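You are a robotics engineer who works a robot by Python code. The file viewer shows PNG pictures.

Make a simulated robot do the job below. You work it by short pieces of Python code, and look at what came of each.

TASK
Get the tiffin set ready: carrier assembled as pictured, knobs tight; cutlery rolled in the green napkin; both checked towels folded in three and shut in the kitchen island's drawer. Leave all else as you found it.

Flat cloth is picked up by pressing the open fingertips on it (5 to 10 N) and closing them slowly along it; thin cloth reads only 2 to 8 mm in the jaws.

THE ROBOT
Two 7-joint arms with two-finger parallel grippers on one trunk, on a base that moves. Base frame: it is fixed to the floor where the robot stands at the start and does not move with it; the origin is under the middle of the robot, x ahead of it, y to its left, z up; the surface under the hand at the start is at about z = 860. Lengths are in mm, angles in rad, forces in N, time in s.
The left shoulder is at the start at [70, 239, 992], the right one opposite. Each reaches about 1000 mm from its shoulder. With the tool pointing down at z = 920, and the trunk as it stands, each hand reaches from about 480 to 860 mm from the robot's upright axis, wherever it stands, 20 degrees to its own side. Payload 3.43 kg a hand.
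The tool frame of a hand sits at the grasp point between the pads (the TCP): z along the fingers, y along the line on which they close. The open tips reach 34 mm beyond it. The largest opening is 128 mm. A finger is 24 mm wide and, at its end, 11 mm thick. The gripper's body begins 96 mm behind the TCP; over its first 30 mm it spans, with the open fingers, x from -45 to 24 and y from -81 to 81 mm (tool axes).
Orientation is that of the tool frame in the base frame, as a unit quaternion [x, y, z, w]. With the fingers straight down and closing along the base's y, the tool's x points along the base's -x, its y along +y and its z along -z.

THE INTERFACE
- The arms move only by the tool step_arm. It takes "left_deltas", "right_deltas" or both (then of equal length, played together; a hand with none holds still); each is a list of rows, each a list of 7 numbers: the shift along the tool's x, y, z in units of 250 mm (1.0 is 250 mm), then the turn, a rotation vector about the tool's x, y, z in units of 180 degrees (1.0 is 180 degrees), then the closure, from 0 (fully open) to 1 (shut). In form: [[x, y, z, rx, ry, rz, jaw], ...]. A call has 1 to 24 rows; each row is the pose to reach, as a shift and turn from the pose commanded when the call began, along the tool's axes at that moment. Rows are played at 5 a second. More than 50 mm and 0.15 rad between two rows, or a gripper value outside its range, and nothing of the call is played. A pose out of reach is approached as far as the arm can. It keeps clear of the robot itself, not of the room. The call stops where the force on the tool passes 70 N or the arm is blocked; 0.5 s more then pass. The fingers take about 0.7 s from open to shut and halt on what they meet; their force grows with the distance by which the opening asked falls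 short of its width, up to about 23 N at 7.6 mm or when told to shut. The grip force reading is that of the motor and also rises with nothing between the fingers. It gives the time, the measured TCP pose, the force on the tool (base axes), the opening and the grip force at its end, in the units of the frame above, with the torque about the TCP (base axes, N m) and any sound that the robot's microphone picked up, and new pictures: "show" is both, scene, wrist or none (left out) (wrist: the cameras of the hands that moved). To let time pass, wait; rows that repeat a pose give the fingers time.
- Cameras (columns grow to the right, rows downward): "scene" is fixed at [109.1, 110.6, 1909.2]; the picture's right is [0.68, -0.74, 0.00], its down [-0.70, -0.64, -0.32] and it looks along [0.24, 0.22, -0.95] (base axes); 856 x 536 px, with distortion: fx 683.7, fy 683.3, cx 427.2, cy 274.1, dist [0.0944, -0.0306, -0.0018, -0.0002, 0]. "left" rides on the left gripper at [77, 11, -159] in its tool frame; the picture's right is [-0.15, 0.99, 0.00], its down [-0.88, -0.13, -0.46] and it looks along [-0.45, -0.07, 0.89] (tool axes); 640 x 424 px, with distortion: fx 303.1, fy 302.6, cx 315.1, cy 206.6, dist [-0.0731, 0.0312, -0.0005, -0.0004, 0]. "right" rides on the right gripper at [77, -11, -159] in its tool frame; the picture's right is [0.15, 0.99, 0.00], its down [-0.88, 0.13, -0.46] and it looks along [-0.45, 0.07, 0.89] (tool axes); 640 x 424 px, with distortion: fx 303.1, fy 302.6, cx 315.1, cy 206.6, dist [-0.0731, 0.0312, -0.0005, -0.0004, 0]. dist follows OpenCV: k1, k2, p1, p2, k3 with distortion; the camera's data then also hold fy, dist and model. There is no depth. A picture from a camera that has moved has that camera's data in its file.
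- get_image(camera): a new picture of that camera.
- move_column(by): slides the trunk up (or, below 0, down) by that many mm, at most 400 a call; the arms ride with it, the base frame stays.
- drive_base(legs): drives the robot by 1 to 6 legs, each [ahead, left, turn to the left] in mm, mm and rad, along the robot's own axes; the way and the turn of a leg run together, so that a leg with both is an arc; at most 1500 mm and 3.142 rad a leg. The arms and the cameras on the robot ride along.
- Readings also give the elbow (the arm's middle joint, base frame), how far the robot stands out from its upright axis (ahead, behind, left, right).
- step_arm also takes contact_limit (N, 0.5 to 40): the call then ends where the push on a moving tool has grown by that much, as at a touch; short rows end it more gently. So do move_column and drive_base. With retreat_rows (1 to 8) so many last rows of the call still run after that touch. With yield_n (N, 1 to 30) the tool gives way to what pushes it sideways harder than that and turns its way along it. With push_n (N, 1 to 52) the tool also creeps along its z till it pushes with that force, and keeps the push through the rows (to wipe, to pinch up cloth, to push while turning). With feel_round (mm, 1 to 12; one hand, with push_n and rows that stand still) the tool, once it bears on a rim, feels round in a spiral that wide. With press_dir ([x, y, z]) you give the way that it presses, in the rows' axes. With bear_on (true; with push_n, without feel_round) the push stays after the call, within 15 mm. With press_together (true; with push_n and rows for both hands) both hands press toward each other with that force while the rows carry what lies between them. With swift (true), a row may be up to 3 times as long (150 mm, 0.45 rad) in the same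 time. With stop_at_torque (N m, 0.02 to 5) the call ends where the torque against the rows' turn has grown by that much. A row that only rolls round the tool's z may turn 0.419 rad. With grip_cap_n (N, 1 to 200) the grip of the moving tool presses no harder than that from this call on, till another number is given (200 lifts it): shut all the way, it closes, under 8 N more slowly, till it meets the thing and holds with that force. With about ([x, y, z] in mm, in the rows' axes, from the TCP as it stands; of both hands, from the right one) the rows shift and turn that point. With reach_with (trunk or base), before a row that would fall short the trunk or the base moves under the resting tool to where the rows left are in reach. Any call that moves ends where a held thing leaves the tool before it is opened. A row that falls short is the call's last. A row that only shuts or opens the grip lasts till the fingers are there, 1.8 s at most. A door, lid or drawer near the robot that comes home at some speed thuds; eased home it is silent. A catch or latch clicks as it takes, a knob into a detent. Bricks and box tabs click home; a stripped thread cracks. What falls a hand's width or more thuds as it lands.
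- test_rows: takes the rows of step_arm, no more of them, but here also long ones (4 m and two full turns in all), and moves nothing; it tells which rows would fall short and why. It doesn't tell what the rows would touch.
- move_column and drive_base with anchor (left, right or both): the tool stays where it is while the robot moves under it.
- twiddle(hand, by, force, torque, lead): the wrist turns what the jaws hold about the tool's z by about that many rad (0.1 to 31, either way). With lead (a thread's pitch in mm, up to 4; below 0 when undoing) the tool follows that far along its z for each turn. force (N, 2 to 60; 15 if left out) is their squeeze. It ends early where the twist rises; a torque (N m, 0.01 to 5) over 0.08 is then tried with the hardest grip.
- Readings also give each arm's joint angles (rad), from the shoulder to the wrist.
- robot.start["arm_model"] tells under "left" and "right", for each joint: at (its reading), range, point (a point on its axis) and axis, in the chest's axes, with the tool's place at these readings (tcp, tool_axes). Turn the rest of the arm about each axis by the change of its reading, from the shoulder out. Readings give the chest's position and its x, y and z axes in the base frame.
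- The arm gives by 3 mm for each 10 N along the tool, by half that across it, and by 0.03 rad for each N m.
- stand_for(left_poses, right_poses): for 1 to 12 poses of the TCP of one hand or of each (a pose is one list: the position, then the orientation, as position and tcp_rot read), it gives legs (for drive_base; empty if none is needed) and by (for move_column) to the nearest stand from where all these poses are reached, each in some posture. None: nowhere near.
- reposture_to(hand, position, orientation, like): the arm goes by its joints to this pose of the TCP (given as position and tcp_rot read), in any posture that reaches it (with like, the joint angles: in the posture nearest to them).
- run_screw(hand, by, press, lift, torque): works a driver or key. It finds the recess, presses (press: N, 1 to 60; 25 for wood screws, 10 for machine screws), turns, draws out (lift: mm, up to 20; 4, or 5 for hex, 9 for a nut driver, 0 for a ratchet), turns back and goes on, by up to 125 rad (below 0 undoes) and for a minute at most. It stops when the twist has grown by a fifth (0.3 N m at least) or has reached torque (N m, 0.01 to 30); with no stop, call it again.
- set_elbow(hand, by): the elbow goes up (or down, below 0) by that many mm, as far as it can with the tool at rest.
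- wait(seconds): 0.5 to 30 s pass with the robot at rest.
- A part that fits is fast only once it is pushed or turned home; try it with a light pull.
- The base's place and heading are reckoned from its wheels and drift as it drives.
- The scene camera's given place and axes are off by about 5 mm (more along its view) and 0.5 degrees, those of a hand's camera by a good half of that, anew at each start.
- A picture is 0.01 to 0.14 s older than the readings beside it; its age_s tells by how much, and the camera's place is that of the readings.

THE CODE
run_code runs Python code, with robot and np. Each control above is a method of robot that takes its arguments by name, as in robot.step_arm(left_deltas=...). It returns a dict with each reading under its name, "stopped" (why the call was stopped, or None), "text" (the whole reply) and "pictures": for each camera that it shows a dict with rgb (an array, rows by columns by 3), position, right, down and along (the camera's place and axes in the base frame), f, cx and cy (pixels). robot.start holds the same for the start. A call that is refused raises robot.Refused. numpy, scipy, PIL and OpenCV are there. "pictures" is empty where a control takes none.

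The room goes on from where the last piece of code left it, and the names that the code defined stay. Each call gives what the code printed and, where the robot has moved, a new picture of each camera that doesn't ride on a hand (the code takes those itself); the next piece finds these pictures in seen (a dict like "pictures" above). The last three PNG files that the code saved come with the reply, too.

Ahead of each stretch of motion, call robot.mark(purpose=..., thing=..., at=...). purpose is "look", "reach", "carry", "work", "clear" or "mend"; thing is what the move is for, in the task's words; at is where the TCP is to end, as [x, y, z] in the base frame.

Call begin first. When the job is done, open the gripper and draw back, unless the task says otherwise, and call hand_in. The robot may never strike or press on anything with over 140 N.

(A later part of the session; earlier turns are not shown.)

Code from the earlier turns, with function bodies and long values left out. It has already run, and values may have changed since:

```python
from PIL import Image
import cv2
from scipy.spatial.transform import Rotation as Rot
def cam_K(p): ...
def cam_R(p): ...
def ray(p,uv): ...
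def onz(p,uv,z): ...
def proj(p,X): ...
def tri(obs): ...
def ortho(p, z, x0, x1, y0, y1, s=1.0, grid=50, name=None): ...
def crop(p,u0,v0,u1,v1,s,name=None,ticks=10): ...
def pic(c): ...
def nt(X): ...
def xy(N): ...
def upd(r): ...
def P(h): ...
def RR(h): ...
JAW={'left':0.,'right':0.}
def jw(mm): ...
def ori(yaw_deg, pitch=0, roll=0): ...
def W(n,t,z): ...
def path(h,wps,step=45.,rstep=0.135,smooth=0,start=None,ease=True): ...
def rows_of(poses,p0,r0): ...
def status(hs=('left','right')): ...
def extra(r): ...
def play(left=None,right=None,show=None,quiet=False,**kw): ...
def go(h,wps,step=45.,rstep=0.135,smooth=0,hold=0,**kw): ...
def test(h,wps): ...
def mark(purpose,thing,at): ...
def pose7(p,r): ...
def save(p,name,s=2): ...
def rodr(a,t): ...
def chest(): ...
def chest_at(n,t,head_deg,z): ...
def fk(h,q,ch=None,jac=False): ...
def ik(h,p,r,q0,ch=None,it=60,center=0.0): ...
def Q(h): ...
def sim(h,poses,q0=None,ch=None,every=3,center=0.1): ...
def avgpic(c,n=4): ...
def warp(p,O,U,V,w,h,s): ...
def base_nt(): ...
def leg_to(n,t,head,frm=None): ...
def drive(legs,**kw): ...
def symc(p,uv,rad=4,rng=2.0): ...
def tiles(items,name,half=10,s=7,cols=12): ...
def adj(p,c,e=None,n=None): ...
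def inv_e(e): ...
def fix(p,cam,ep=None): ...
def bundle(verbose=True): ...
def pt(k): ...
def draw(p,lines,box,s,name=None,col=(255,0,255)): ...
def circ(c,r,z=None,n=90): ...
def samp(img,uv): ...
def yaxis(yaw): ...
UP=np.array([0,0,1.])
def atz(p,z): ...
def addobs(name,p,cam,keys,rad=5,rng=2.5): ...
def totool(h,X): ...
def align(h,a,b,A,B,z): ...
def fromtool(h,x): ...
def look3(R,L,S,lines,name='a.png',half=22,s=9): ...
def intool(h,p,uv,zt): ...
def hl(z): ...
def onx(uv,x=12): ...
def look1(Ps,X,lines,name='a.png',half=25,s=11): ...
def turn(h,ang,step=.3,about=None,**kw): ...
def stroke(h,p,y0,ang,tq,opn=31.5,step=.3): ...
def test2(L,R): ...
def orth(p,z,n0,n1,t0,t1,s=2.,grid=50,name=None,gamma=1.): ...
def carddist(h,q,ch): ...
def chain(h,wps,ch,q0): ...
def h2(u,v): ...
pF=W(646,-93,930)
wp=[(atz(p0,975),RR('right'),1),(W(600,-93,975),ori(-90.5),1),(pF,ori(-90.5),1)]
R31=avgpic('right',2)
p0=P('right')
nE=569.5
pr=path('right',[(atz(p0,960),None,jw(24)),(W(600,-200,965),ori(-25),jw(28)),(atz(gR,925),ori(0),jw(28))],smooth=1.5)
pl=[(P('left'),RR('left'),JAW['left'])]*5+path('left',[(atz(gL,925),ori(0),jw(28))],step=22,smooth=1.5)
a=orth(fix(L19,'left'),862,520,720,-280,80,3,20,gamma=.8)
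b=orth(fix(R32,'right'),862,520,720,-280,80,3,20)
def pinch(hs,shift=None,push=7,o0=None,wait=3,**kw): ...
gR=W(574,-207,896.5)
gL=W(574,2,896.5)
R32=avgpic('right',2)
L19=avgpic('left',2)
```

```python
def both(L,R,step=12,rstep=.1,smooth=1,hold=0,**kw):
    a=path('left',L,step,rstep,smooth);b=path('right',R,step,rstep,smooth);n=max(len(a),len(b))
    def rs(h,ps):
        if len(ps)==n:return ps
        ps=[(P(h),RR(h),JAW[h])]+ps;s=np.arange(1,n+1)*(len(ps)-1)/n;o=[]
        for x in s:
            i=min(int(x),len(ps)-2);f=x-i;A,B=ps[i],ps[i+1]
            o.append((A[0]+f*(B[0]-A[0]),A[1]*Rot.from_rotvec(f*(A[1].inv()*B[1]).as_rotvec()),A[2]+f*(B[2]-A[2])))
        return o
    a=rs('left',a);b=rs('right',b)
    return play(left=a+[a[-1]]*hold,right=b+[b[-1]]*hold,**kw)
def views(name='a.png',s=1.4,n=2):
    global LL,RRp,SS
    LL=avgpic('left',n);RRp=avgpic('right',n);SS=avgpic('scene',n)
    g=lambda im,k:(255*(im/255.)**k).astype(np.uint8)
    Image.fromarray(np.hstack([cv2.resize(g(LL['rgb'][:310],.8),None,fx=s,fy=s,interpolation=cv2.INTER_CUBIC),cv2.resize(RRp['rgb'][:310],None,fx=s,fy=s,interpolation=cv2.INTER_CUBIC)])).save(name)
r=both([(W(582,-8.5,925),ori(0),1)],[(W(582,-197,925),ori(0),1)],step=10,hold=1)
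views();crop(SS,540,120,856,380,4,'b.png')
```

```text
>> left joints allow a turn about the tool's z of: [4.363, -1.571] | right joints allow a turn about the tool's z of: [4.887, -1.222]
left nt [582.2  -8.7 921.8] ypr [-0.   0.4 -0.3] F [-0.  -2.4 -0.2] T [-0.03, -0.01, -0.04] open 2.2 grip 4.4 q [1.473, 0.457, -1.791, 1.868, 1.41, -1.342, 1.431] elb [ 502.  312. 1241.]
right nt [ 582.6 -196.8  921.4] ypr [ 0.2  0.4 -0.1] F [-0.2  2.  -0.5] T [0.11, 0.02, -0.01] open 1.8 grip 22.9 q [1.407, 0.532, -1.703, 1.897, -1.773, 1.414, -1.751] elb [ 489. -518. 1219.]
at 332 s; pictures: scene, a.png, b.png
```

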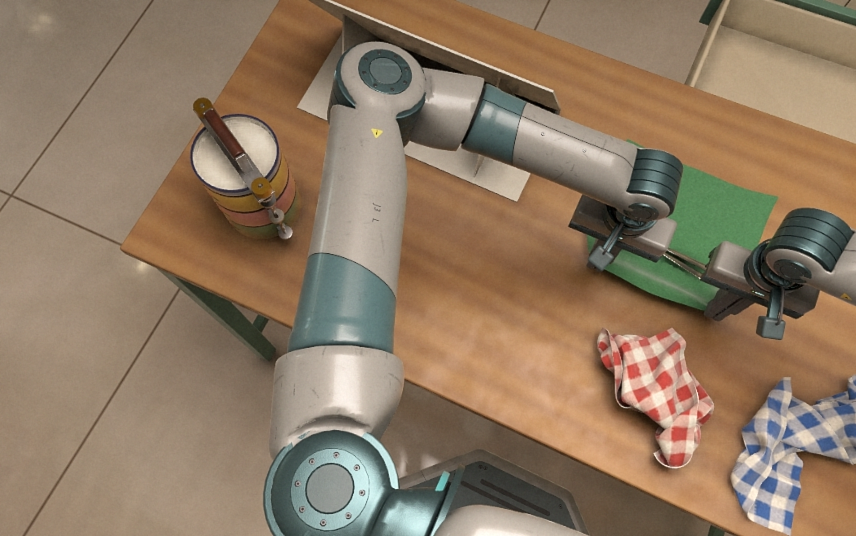

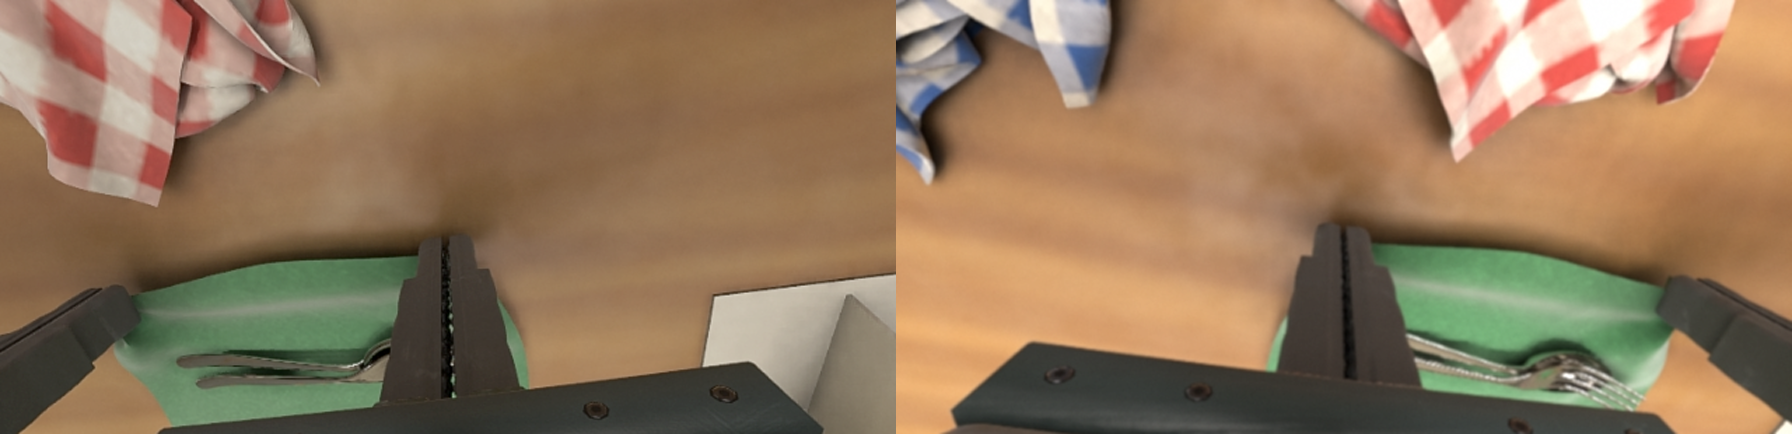

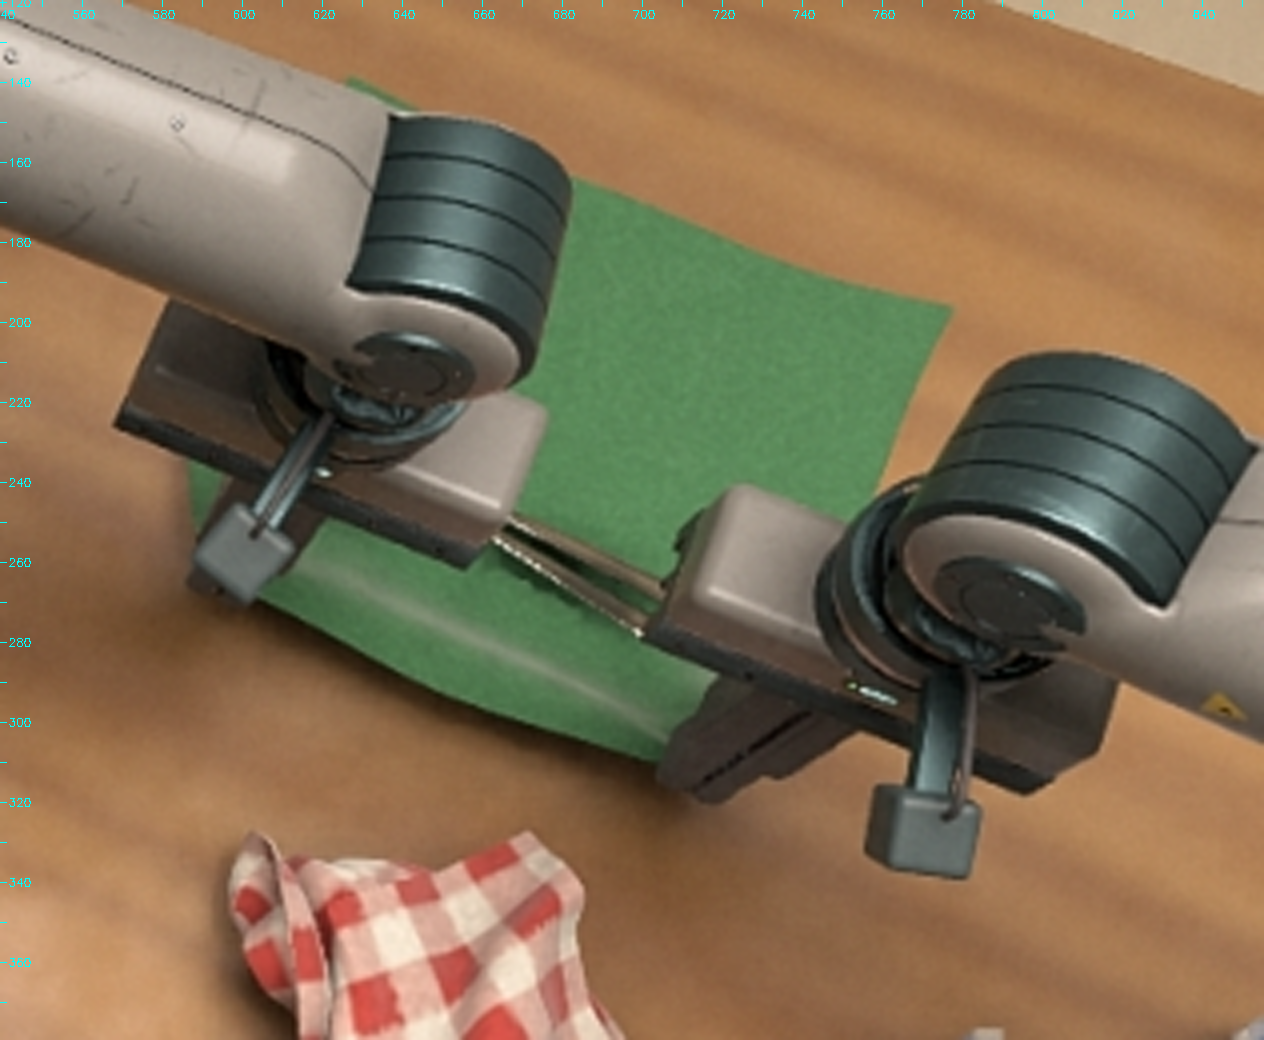

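```python
def tip(n,t,z,R,j=None): return (W(n,t,z)-R.apply([0,0,34]),R,j)
Lw=[tip(600,-10,908,ori(0,3),1),tip(630,-10,918,ori(0,10),1),tip(667,-10,903,ori(0,20),1)]
Rw=[tip(600,-195,906,ori(0,3),1),tip(630,-195,912,ori(0,10),1),tip(667,-195,890,ori(0,24),1)]
q=chain('left',[(a,b) for a,b,c in Lw],chest(),Q('left'))
if carddist('left',q,chest())>75:
    r=both(Lw,Rw,step=8,rstep=.06,smooth=2,hold=1)
    views();crop(SS,540,120,856,380,4,'b.png')
```

```text
left [602. -10. 942.] [ 1.48  0.44 -1.74  1.77  1.5  -1.4   1.33] err 0.0 marg 0.61 card 150.0
left [636. -10. 951.] [ 1.48  0.39 -1.7   1.54  1.65 -1.47  1.14] err 0.0 marg 0.54 card 127.0
left [679. -10. 935.] [ 1.43  0.26 -1.68  1.14  1.77 -1.6   0.87] err 0.0 marg 0.4 card 95.0
  >> left joints allow a turn about the tool's z of: [3.84, -2.094] | right joints allow a turn about the tool's z of: [5.585, -0.524]
left nt [678.5  -9.8 935.3] ypr [ 0.3 19.8  0.5] F [-0.2 -0.8 -0.8] T [-0.05, 0.01, 0.0] open 2.2 grip 4.9 q [1.457, 0.26, -1.724, 1.168, 1.803, -1.576, 0.892] elb [ 525.  231. 1233.]
right nt [ 680.6 -195.4  921.5] ypr [ 0.1 23.8  0.1] F [1.1 2.7 0.7] T [-0.29, 0.06, 0.1] open 1.8 grip 23.0 q [1.388, 0.283, -1.637, 1.089, -1.375, 1.669, -2.332] elb [ 522. -416. 1207.]
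at 336 s; pictures: scene, a.png, b.png
```

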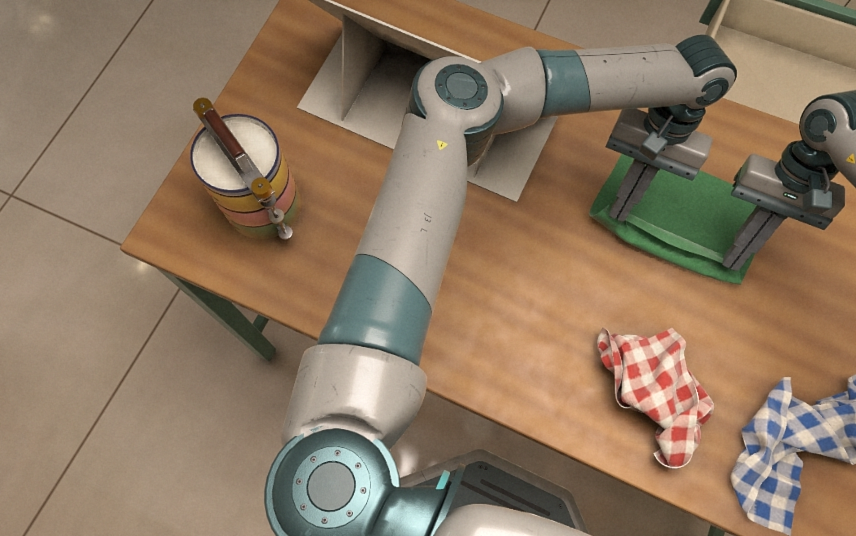

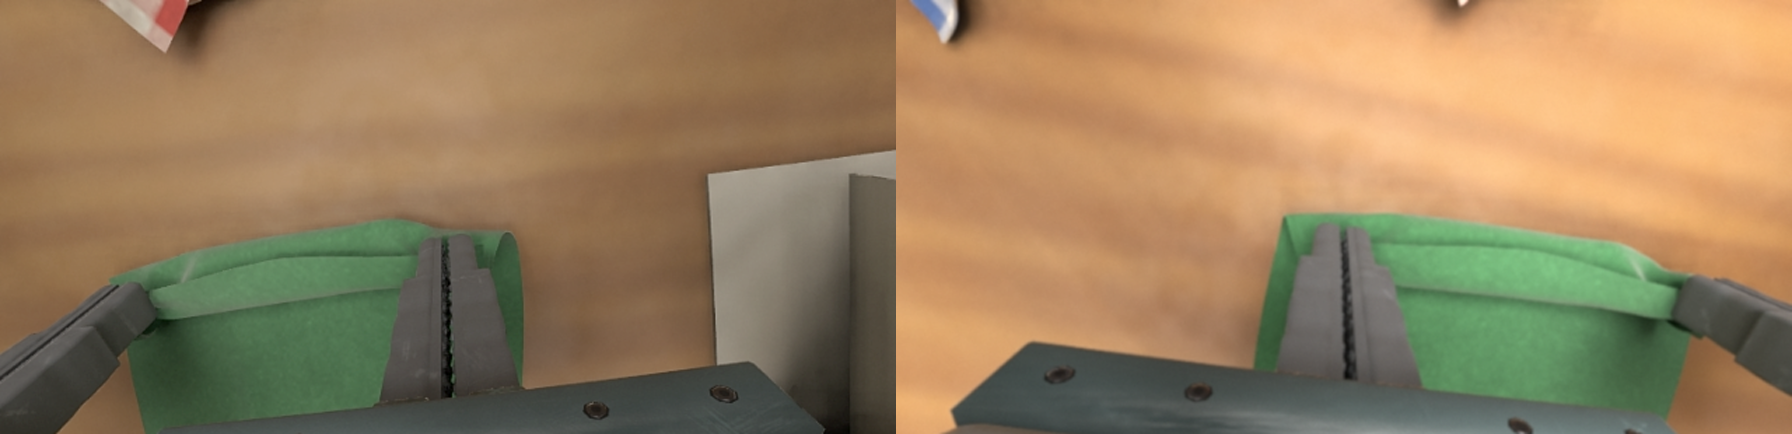

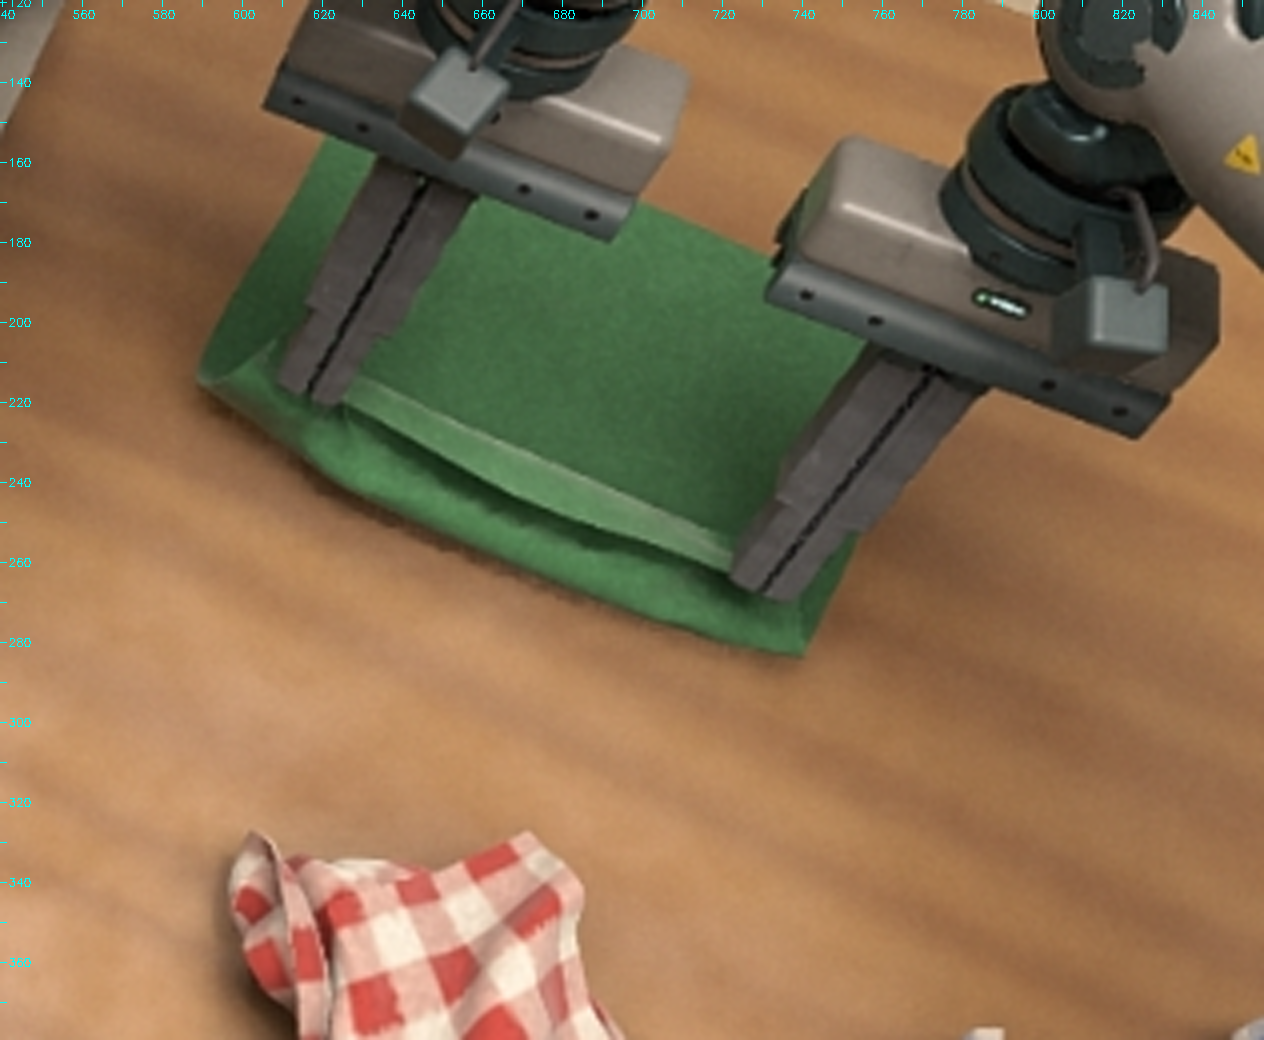

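```python
r=both([tip(673,-10,893,ori(0,20),1)],[tip(673,-195,880,ori(0,26),1)],step=6,smooth=0,quiet=True)
mark('clear','napkin',W(760,-200,950))
r=both([tip(673,-10,893,ori(0,20),jw(14))],[tip(673,-195,880,ori(0,26),jw(14))],hold=1,quiet=True)
r=both([tip(695,-8,897,ori(0,17),jw(14)),tip(735,-4,925,ori(0,5),jw(28))],[tip(695,-197,886,ori(0,22),jw(14)),tip(735,-205,925,ori(0,5),jw(28))],step=12,smooth=1.5,hold=1)
views();orth(fix(SS,'scene'),866,560,860,-280,80,3.5,50,'b.png')
```

```text
>> left joints allow a turn about the tool's z of: [3.84, -2.269] | right joints allow a turn about the tool's z of: [5.585, -0.524]
  >> left joints allow a turn about the tool's z of: [3.84, -2.269] | right joints allow a turn about the tool's z of: [5.585, -0.524]
  >> left joints allow a turn about the tool's z of: [3.84, -2.094] | right joints allow a turn about the tool's z of: [5.236, -0.698]
left nt [738.6  -4.2 959. ] ypr [-0.3  4.8  0. ] F [-0.6  0.3 -0.5] T [-0.02, -0.12, -0.02] open 27.2 grip 0.0 q [1.518, 0.283, -1.733, 1.206, 1.649, -1.436, 0.906] elb [ 526.  240. 1259.]
right nt [ 738.1 -205.4  959.1] ypr [-0.2  5.3  0.2] F [0.3 0.7 0.4] T [-0.13, 0.02, -0.01] open 27.7 grip 0.1 q [1.471, 0.356, -1.641, 1.243, -1.555, 1.492, -2.248] elb [ 519. -447. 1243.]
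at 340 s; pictures: scene, a.png, b.png
```

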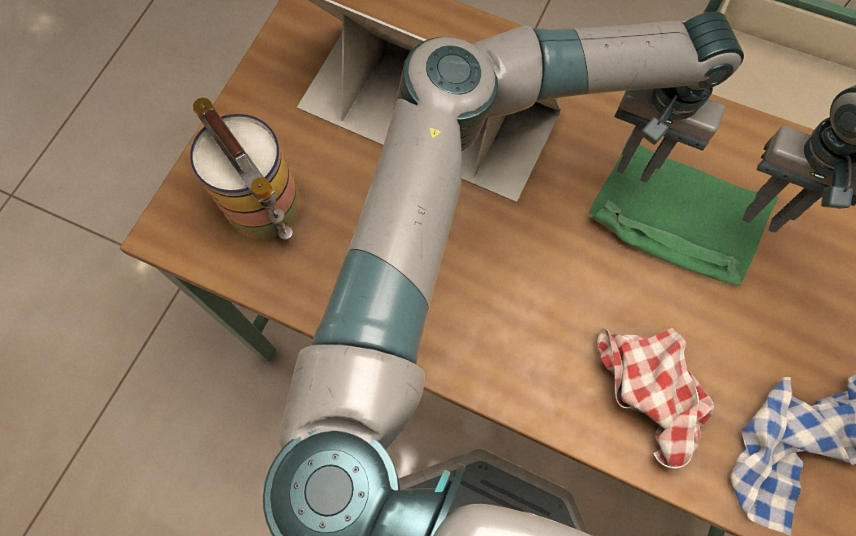

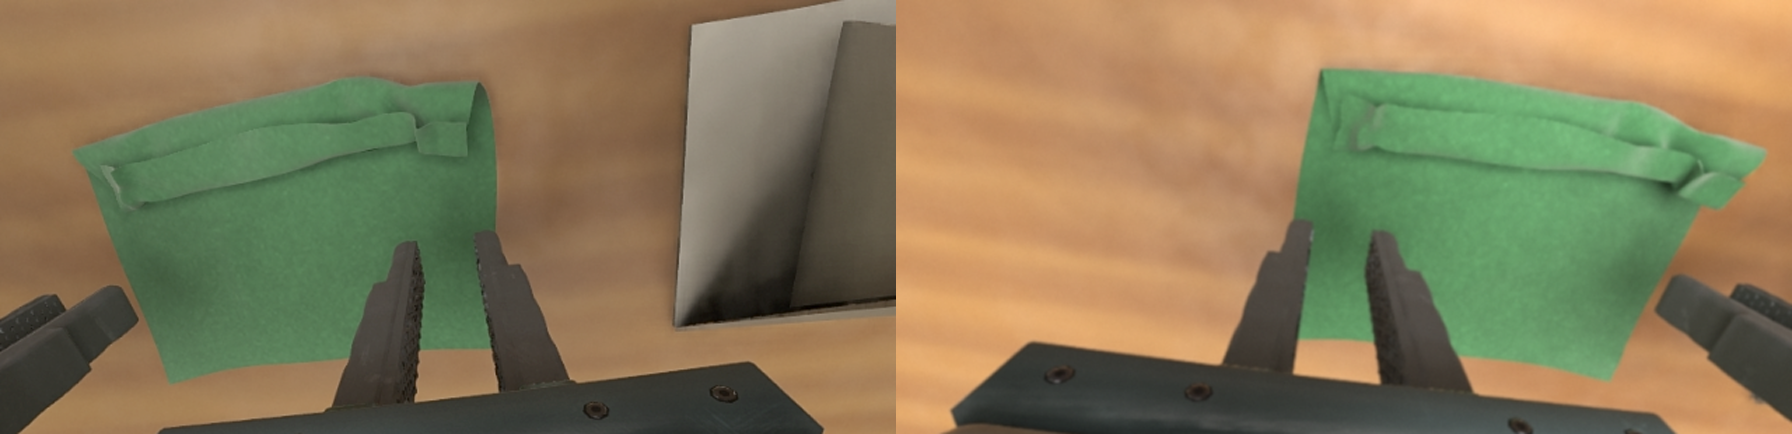

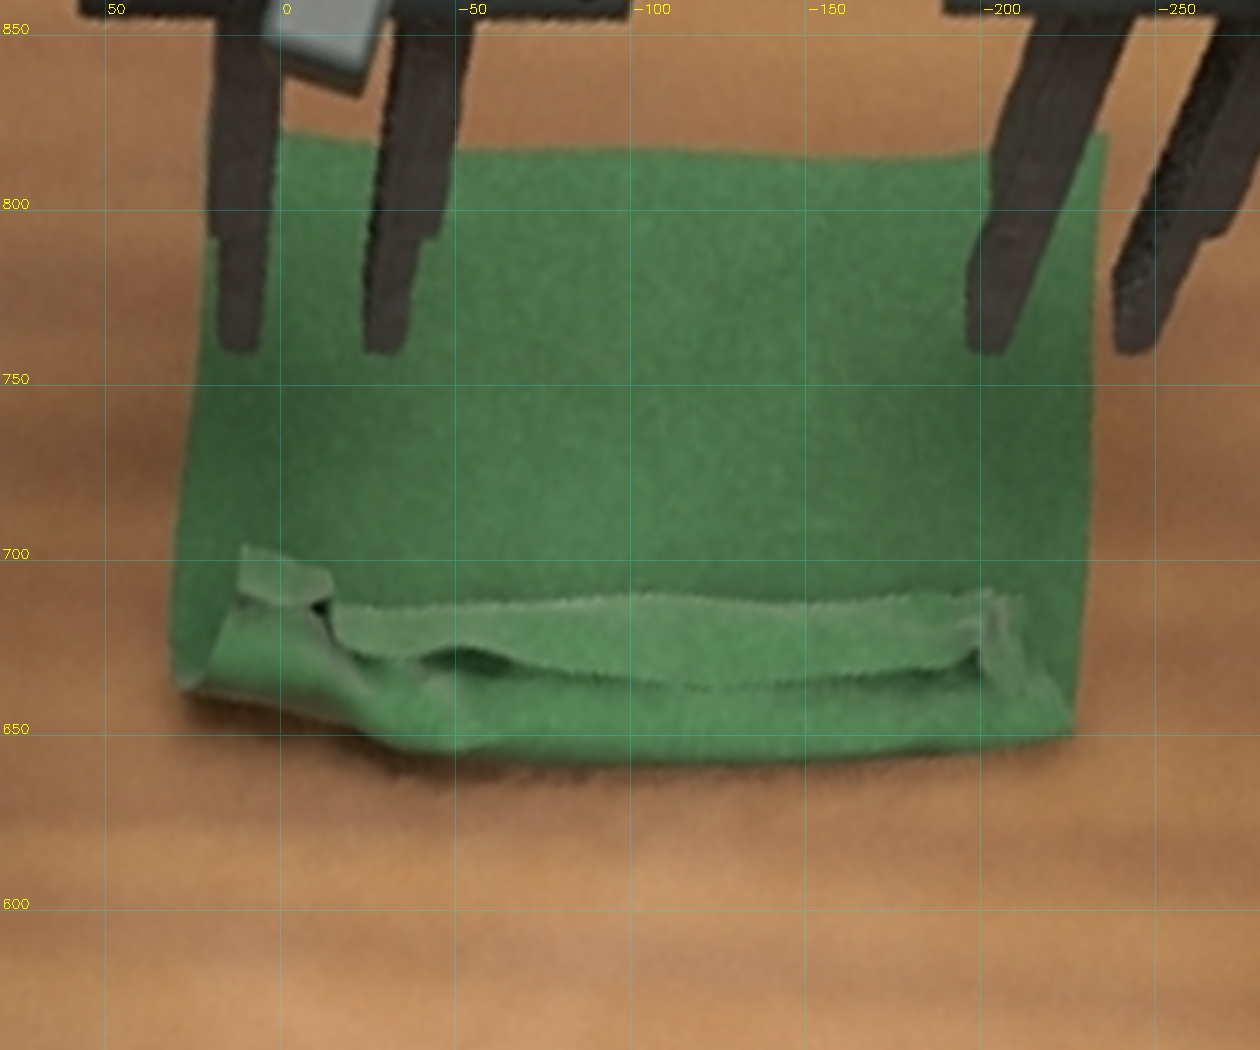

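```python
R15=ori(0,-15)
def edge_pose(n,t,R,z=861.3,side=+1,j=None):
    # pose with the fingertip's low edge (tool x = side*12) at n,t,z
    return (W(n,t,z)-R.apply([side*12,0,34]),R,j)
gl=edge_pose(809.5,-4,R15,863.5,j=jw(28));gr=edge_pose(805.5,-212,R15,863.5,j=jw(28))
up=lambda w,dz:(w[0]+UP*dz,w[1],w[2])
test2([up(gl,25)[:2],gl[:2]],[up(gr,25)[:2],gr[:2]])
mark('reach','napkin',gr[0])
r=both([up(gl,25)],[up(gr,25)],step=22,smooth=1,hold=1)
views();a=orth(fix(LL,'left'),861,760,850,-280,80,4,10,gamma=.8);b=orth(fix(RRp,'right'),861,760,850,-280,80,4,10);Image.fromarray(np.vstack([a,b])).save('b.png')
```

```text
every row is in reach
  >> left joints allow a turn about the tool's z of: [4.014, -2.094] | right joints allow a turn about the tool's z of: [5.76, -0.873]
left nt [811.9  -4.6 924.7] ypr [ -0.1 -15.   -0. ] F [-0.4  0.2  0.1] T [-0.04, -0.09, -0.03] open 27.2 grip 0.0 q [1.485, 0.278, -1.798, 1.208, 1.347, -1.155, 1.011] elb [ 525.  238. 1244.]
right nt [ 807.9 -213.   924.6] ypr [  0.  -15.2  -0.1] F [-0.8 -1.3 -1.2] T [0.24, -0.13, 0.08] open 27.7 grip 0.1 q [1.435, 0.377, -1.698, 1.279, -1.874, 1.21, -2.154] elb [ 515. -455. 1228.]
at 341 s; pictures: scene, a.png, b.png
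```

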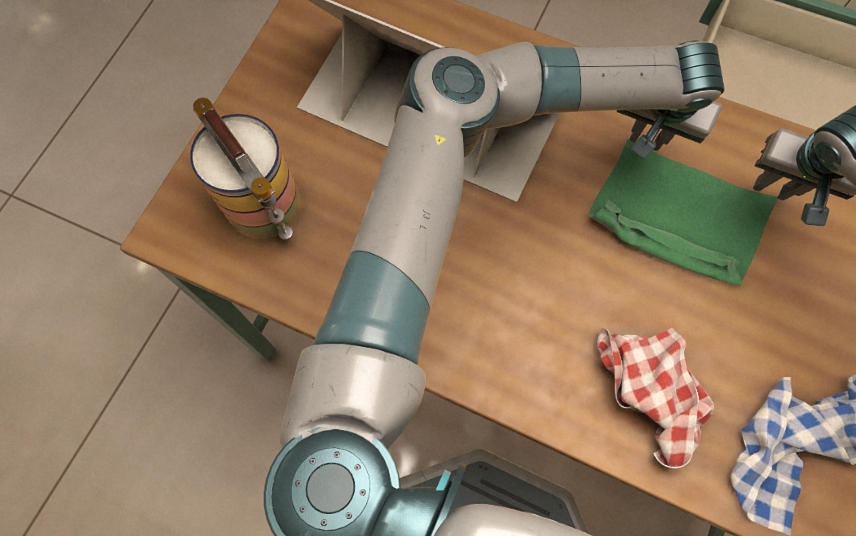

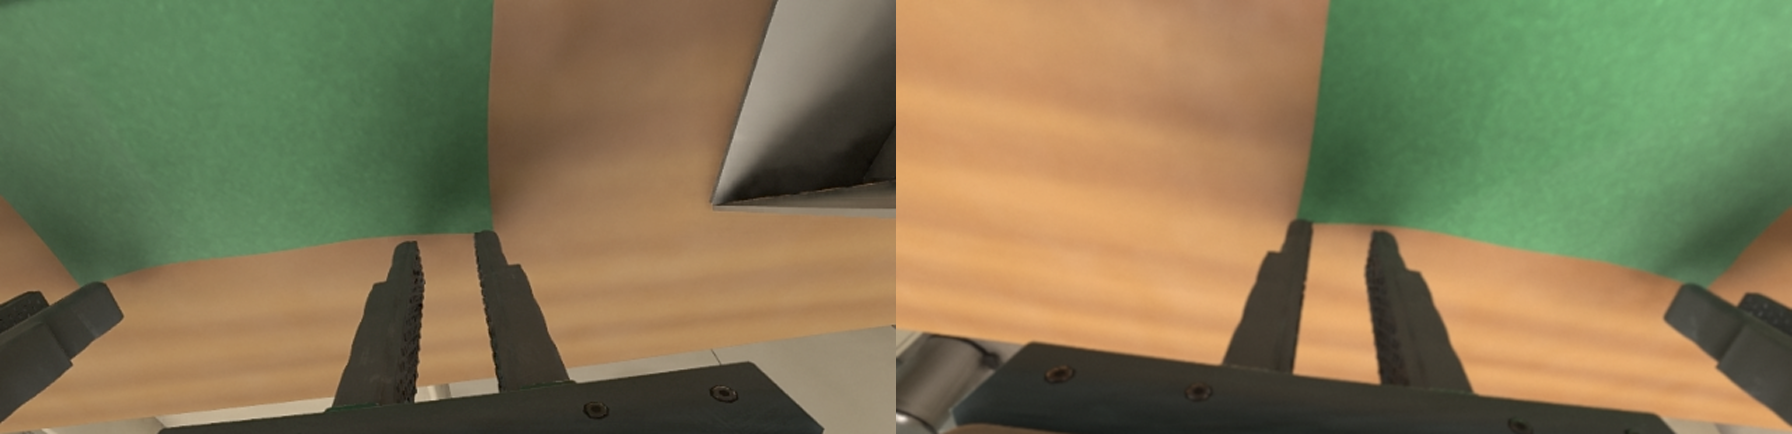

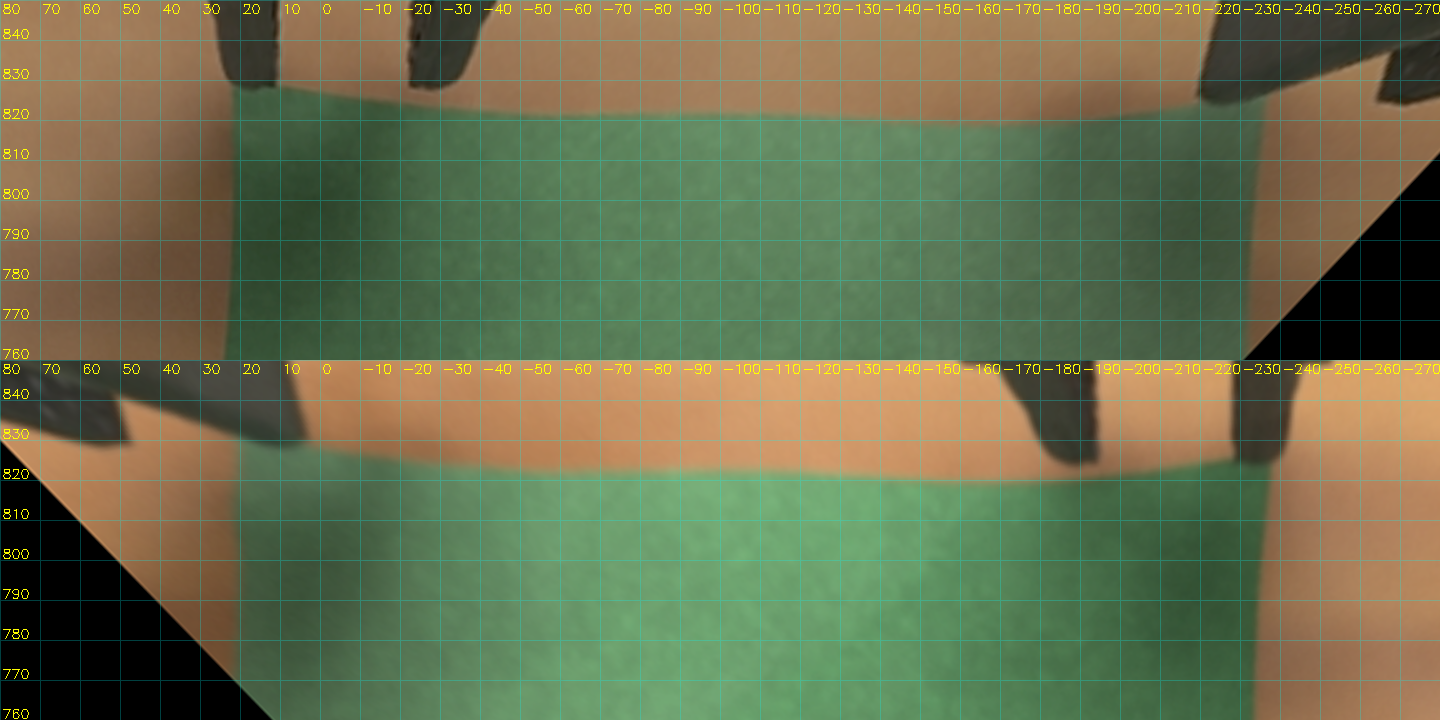

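```python
gl=edge_pose(814.5,-3,R15,862.5,j=jw(28));gr=edge_pose(812,-213,R15,862.5,j=jw(28))
r=both([gl],[gr],step=12,quiet=True)
mark('work','napkin',W(570,-200,905))
pd=[float(v) for v in R15.inv().apply([0,0,-1])]
r=pinch(('left','right'),{'left':W(0,-12,0),'right':W(0,12,0)},press_dir=pd)
r=both([tip(810,-15.5,895,R15,1)],[tip(808,-200.5,895,R15,1)],step=10,hold=1)
views()
```

```text
>> left joints allow a turn about the tool's z of: [3.84, -2.094] | right joints allow a turn about the tool's z of: [5.76, -0.698]
  >> left joints allow a turn about the tool's z of: [4.014, -2.094] | right joints allow a turn about the tool's z of: [5.585, -0.698]
left nt [817.  -14.2 897.2] ypr [  0.2 -15.1   0. ] F [-1.   3.1  8. ] T [-0.13, -0.07, -0.08] open 1.6 grip 23.0 q [1.435, 0.23, -1.791, 1.122, 1.325, -1.133, 0.991] elb [ 526.  219. 1223.]
right nt [ 815.6 -200.8  897.2] ypr [  0.  -14.9  -0.4] F [-1.3 -3.9  6.5] T [0.33, -0.07, 0.13] open 1.8 grip 22.7 q [1.395, 0.319, -1.705, 1.18, -1.881, 1.178, -2.185] elb [ 519. -431. 1210.]
  >> left joints allow a turn about the tool's z of: [4.014, -2.094] | right joints allow a turn about the tool's z of: [5.585, -0.873]
left nt [801.7 -15.4 924.3] ypr [ -0.1 -14.6  -0.2] F [-0.2  0.2 -0.3] T [-0.02, -0.04, -0.05] open 1.6 grip 22.8 q [1.473, 0.274, -1.775, 1.237, 1.326, -1.18, 1.042] elb [ 525.  236. 1240.]
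right nt [ 798.3 -200.3  923.1] ypr [ -0.  -15.1   0.3] F [-0.7 -1.1 -1.2] T [0.21, -0.11, 0.04] open 1.8 grip 22.4 q [1.431, 0.37, -1.698, 1.311, -1.883, 1.215, -2.115] elb [ 515. -453. 1226.]
at 347 s; pictures: scene, a.png
```

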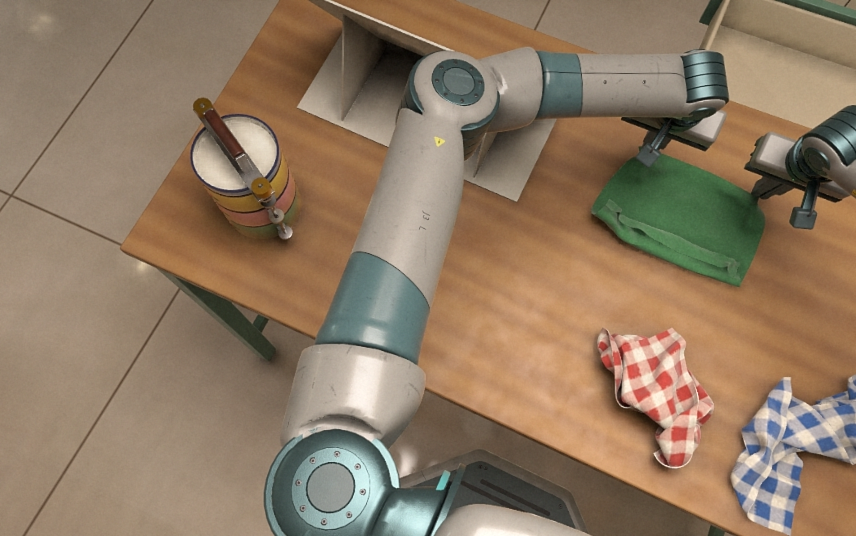

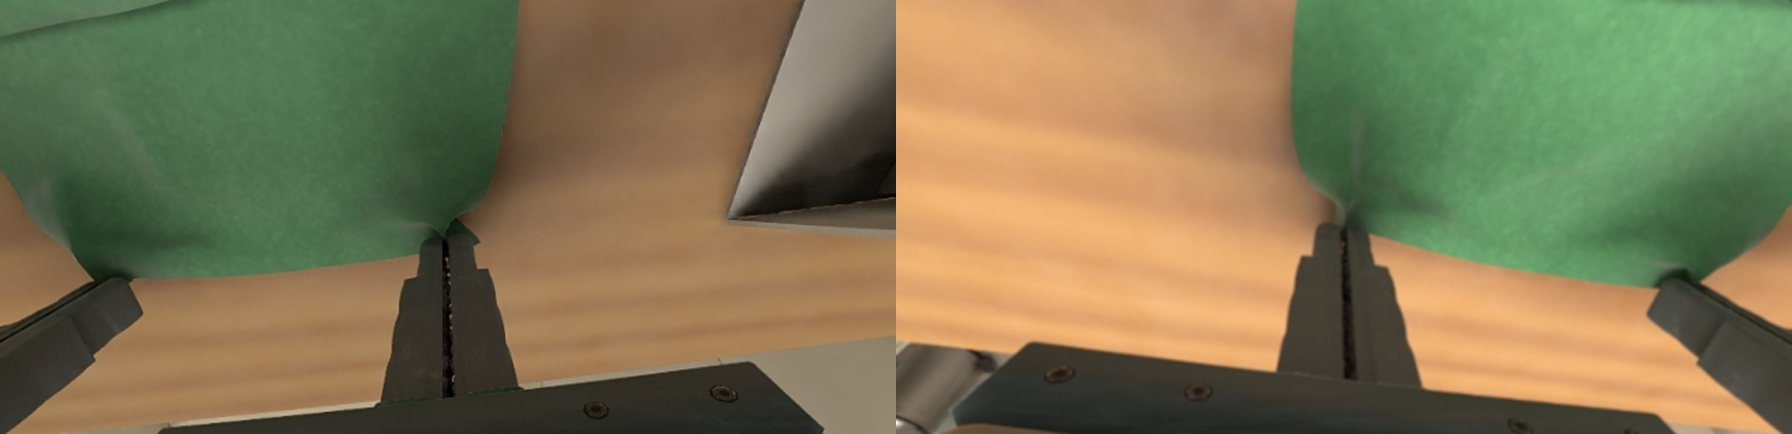

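```python
arc=[(775,935,-18),(712,968,-25),(650,945,-33),(606,900,-40),(597,880,-42)]
Lw=[tip(n,-15,z,ori(0,p),1) for n,z,p in arc];Rw=[tip(n,-201,z,ori(0,p),1) for n,z,p in arc]
test2([w[:2] for w in Lw],[w[:2] for w in Rw])
r=both(Lw,Rw,step=15,rstep=.06,smooth=2,hold=1)
views();crop(SS,540,120,856,380,4,'b.png')
```

```text
every row is in reach
  >> left joints allow a turn about the tool's z of: [5.585, -2.618] | right joints allow a turn about the tool's z of: [4.363, -2.443]
left nt [573.8 -15.6 904.8] ypr [  0.  -42.    0.2] F [-0.5  0.3  0.5] T [-0.01, -0.02, -0.09] open 1.6 grip 22.9 q [1.365, 0.401, -2.019, 2.232, 0.405, -1.604, 2.032] elb [ 501.  291. 1190.]
right nt [ 574.7 -201.3  905.8] ypr [  0.  -41.8  -0.2] F [-3.3 -4.3 -3. ] T [0.73, -0.59, 0.53] open 1.8 grip 23.0 q [1.274, 0.545, -1.918, 2.279, -2.8, 1.602, -1.244] elb [ 472. -524. 1165.]
at 352 s; pictures: scene, a.png, b.png
```

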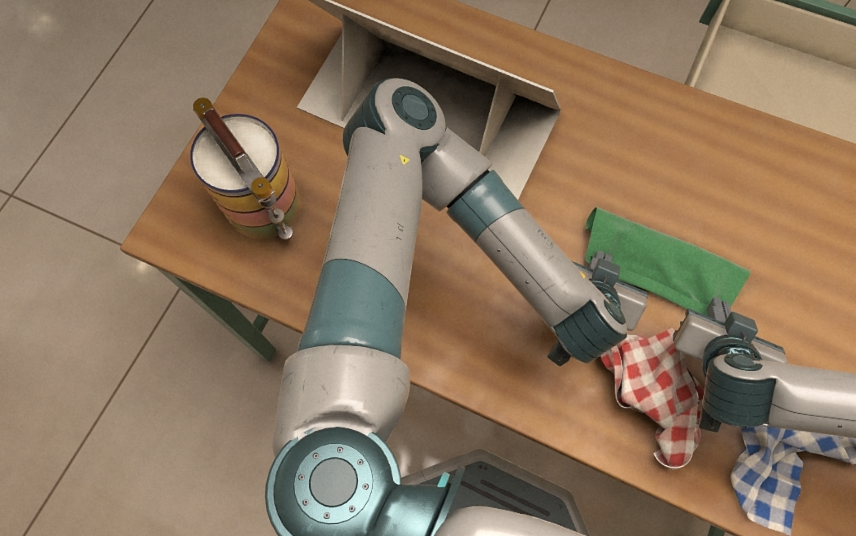

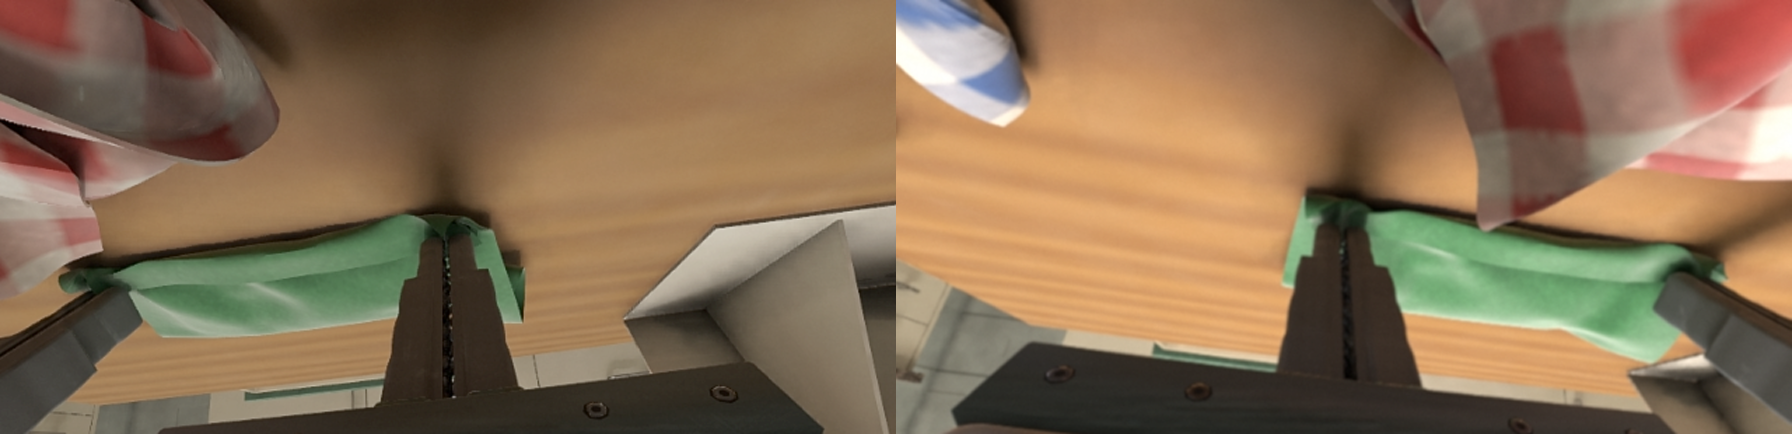

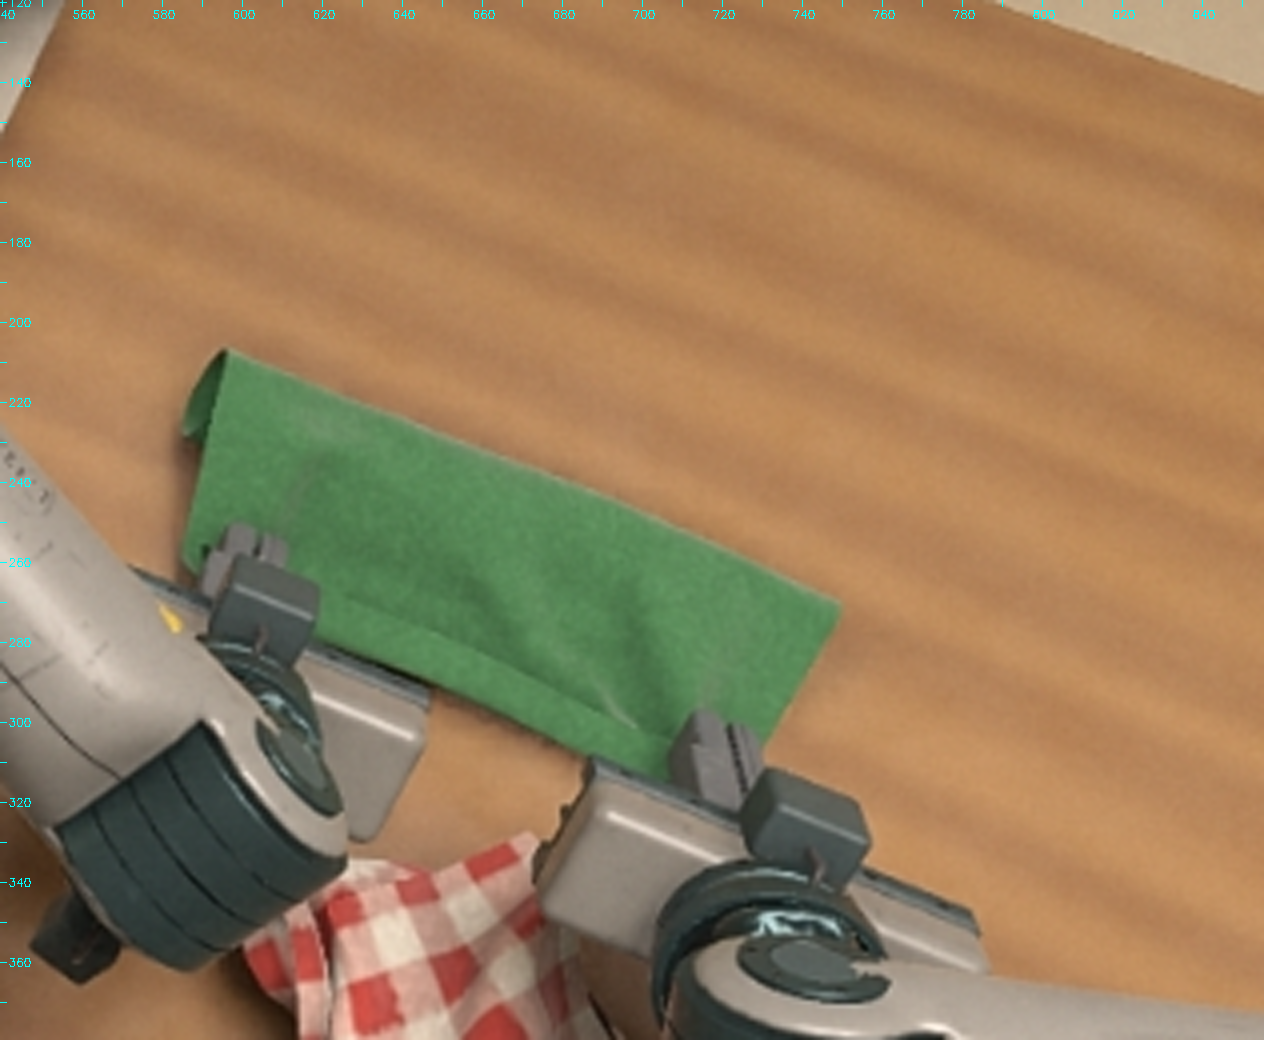

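```python
R42=ori(0,-42)
r=both([tip(583,-15,873,R42,1)],[tip(583,-201,873,R42,1)],step=6,quiet=True)
mark('clear','napkin',W(560,-230,1000))
r=both([tip(583,-15,873,R42,jw(16))],[tip(583,-201,873,R42,jw(16))],hold=1,quiet=True)
Lw=[tip(565,-13,893,R42,jw(16)),(W(560,20,990),ori(-20,-15),jw(50)),(W(600,-20,1000),ori(-70,0),jw(64))]
Rw=[tip(565,-203,893,R42,jw(16)),(W(540,-270,1000),ori(0,-15),jw(30)),(W(520,-340,1060),ori(0,0),jw(40))]
r=both(Lw,Rw,step=30,rstep=.13,smooth=1.5,hold=1)
views();orth(fix(SS,'scene'),866,520,760,-280,80,4,50,'b.png')
```

```text
>> left joints allow a turn about the tool's z of: [5.585, -2.618] | right joints allow a turn about the tool's z of: [4.363, -2.443]
  >> left joints allow a turn about the tool's z of: [5.585, -2.618] | right joints allow a turn about the tool's z of: [4.363, -2.443]
  >> left joints allow a turn about the tool's z of: [3.142, -2.793] | right joints allow a turn about the tool's z of: [4.887, -1.047]
left nt [ 600.3  -20.4 1000.5] ypr [-69.7   0.1   0.1] F [-0.4  0.7 -0.3] T [-0.1, -0.11, -0.04] open 63.7 grip 0.0 q [1.724, 0.401, -1.92, 1.845, 1.627, -1.257, 0.188] elb [ 510.  290. 1342.]
right nt [ 520.4 -340.2 1060.5] ypr [-0.   0.2 -0.1] F [ 0.5 -0.3 -0.4] T [0.02, 0.13, -0.02] open 40.8 grip 0.0 q [1.649, 0.932, -1.644, 2.22, -1.543, 1.536, -1.852] elb [ 391. -652. 1310.]
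at 358 s; pictures: scene, a.png, b.png
```

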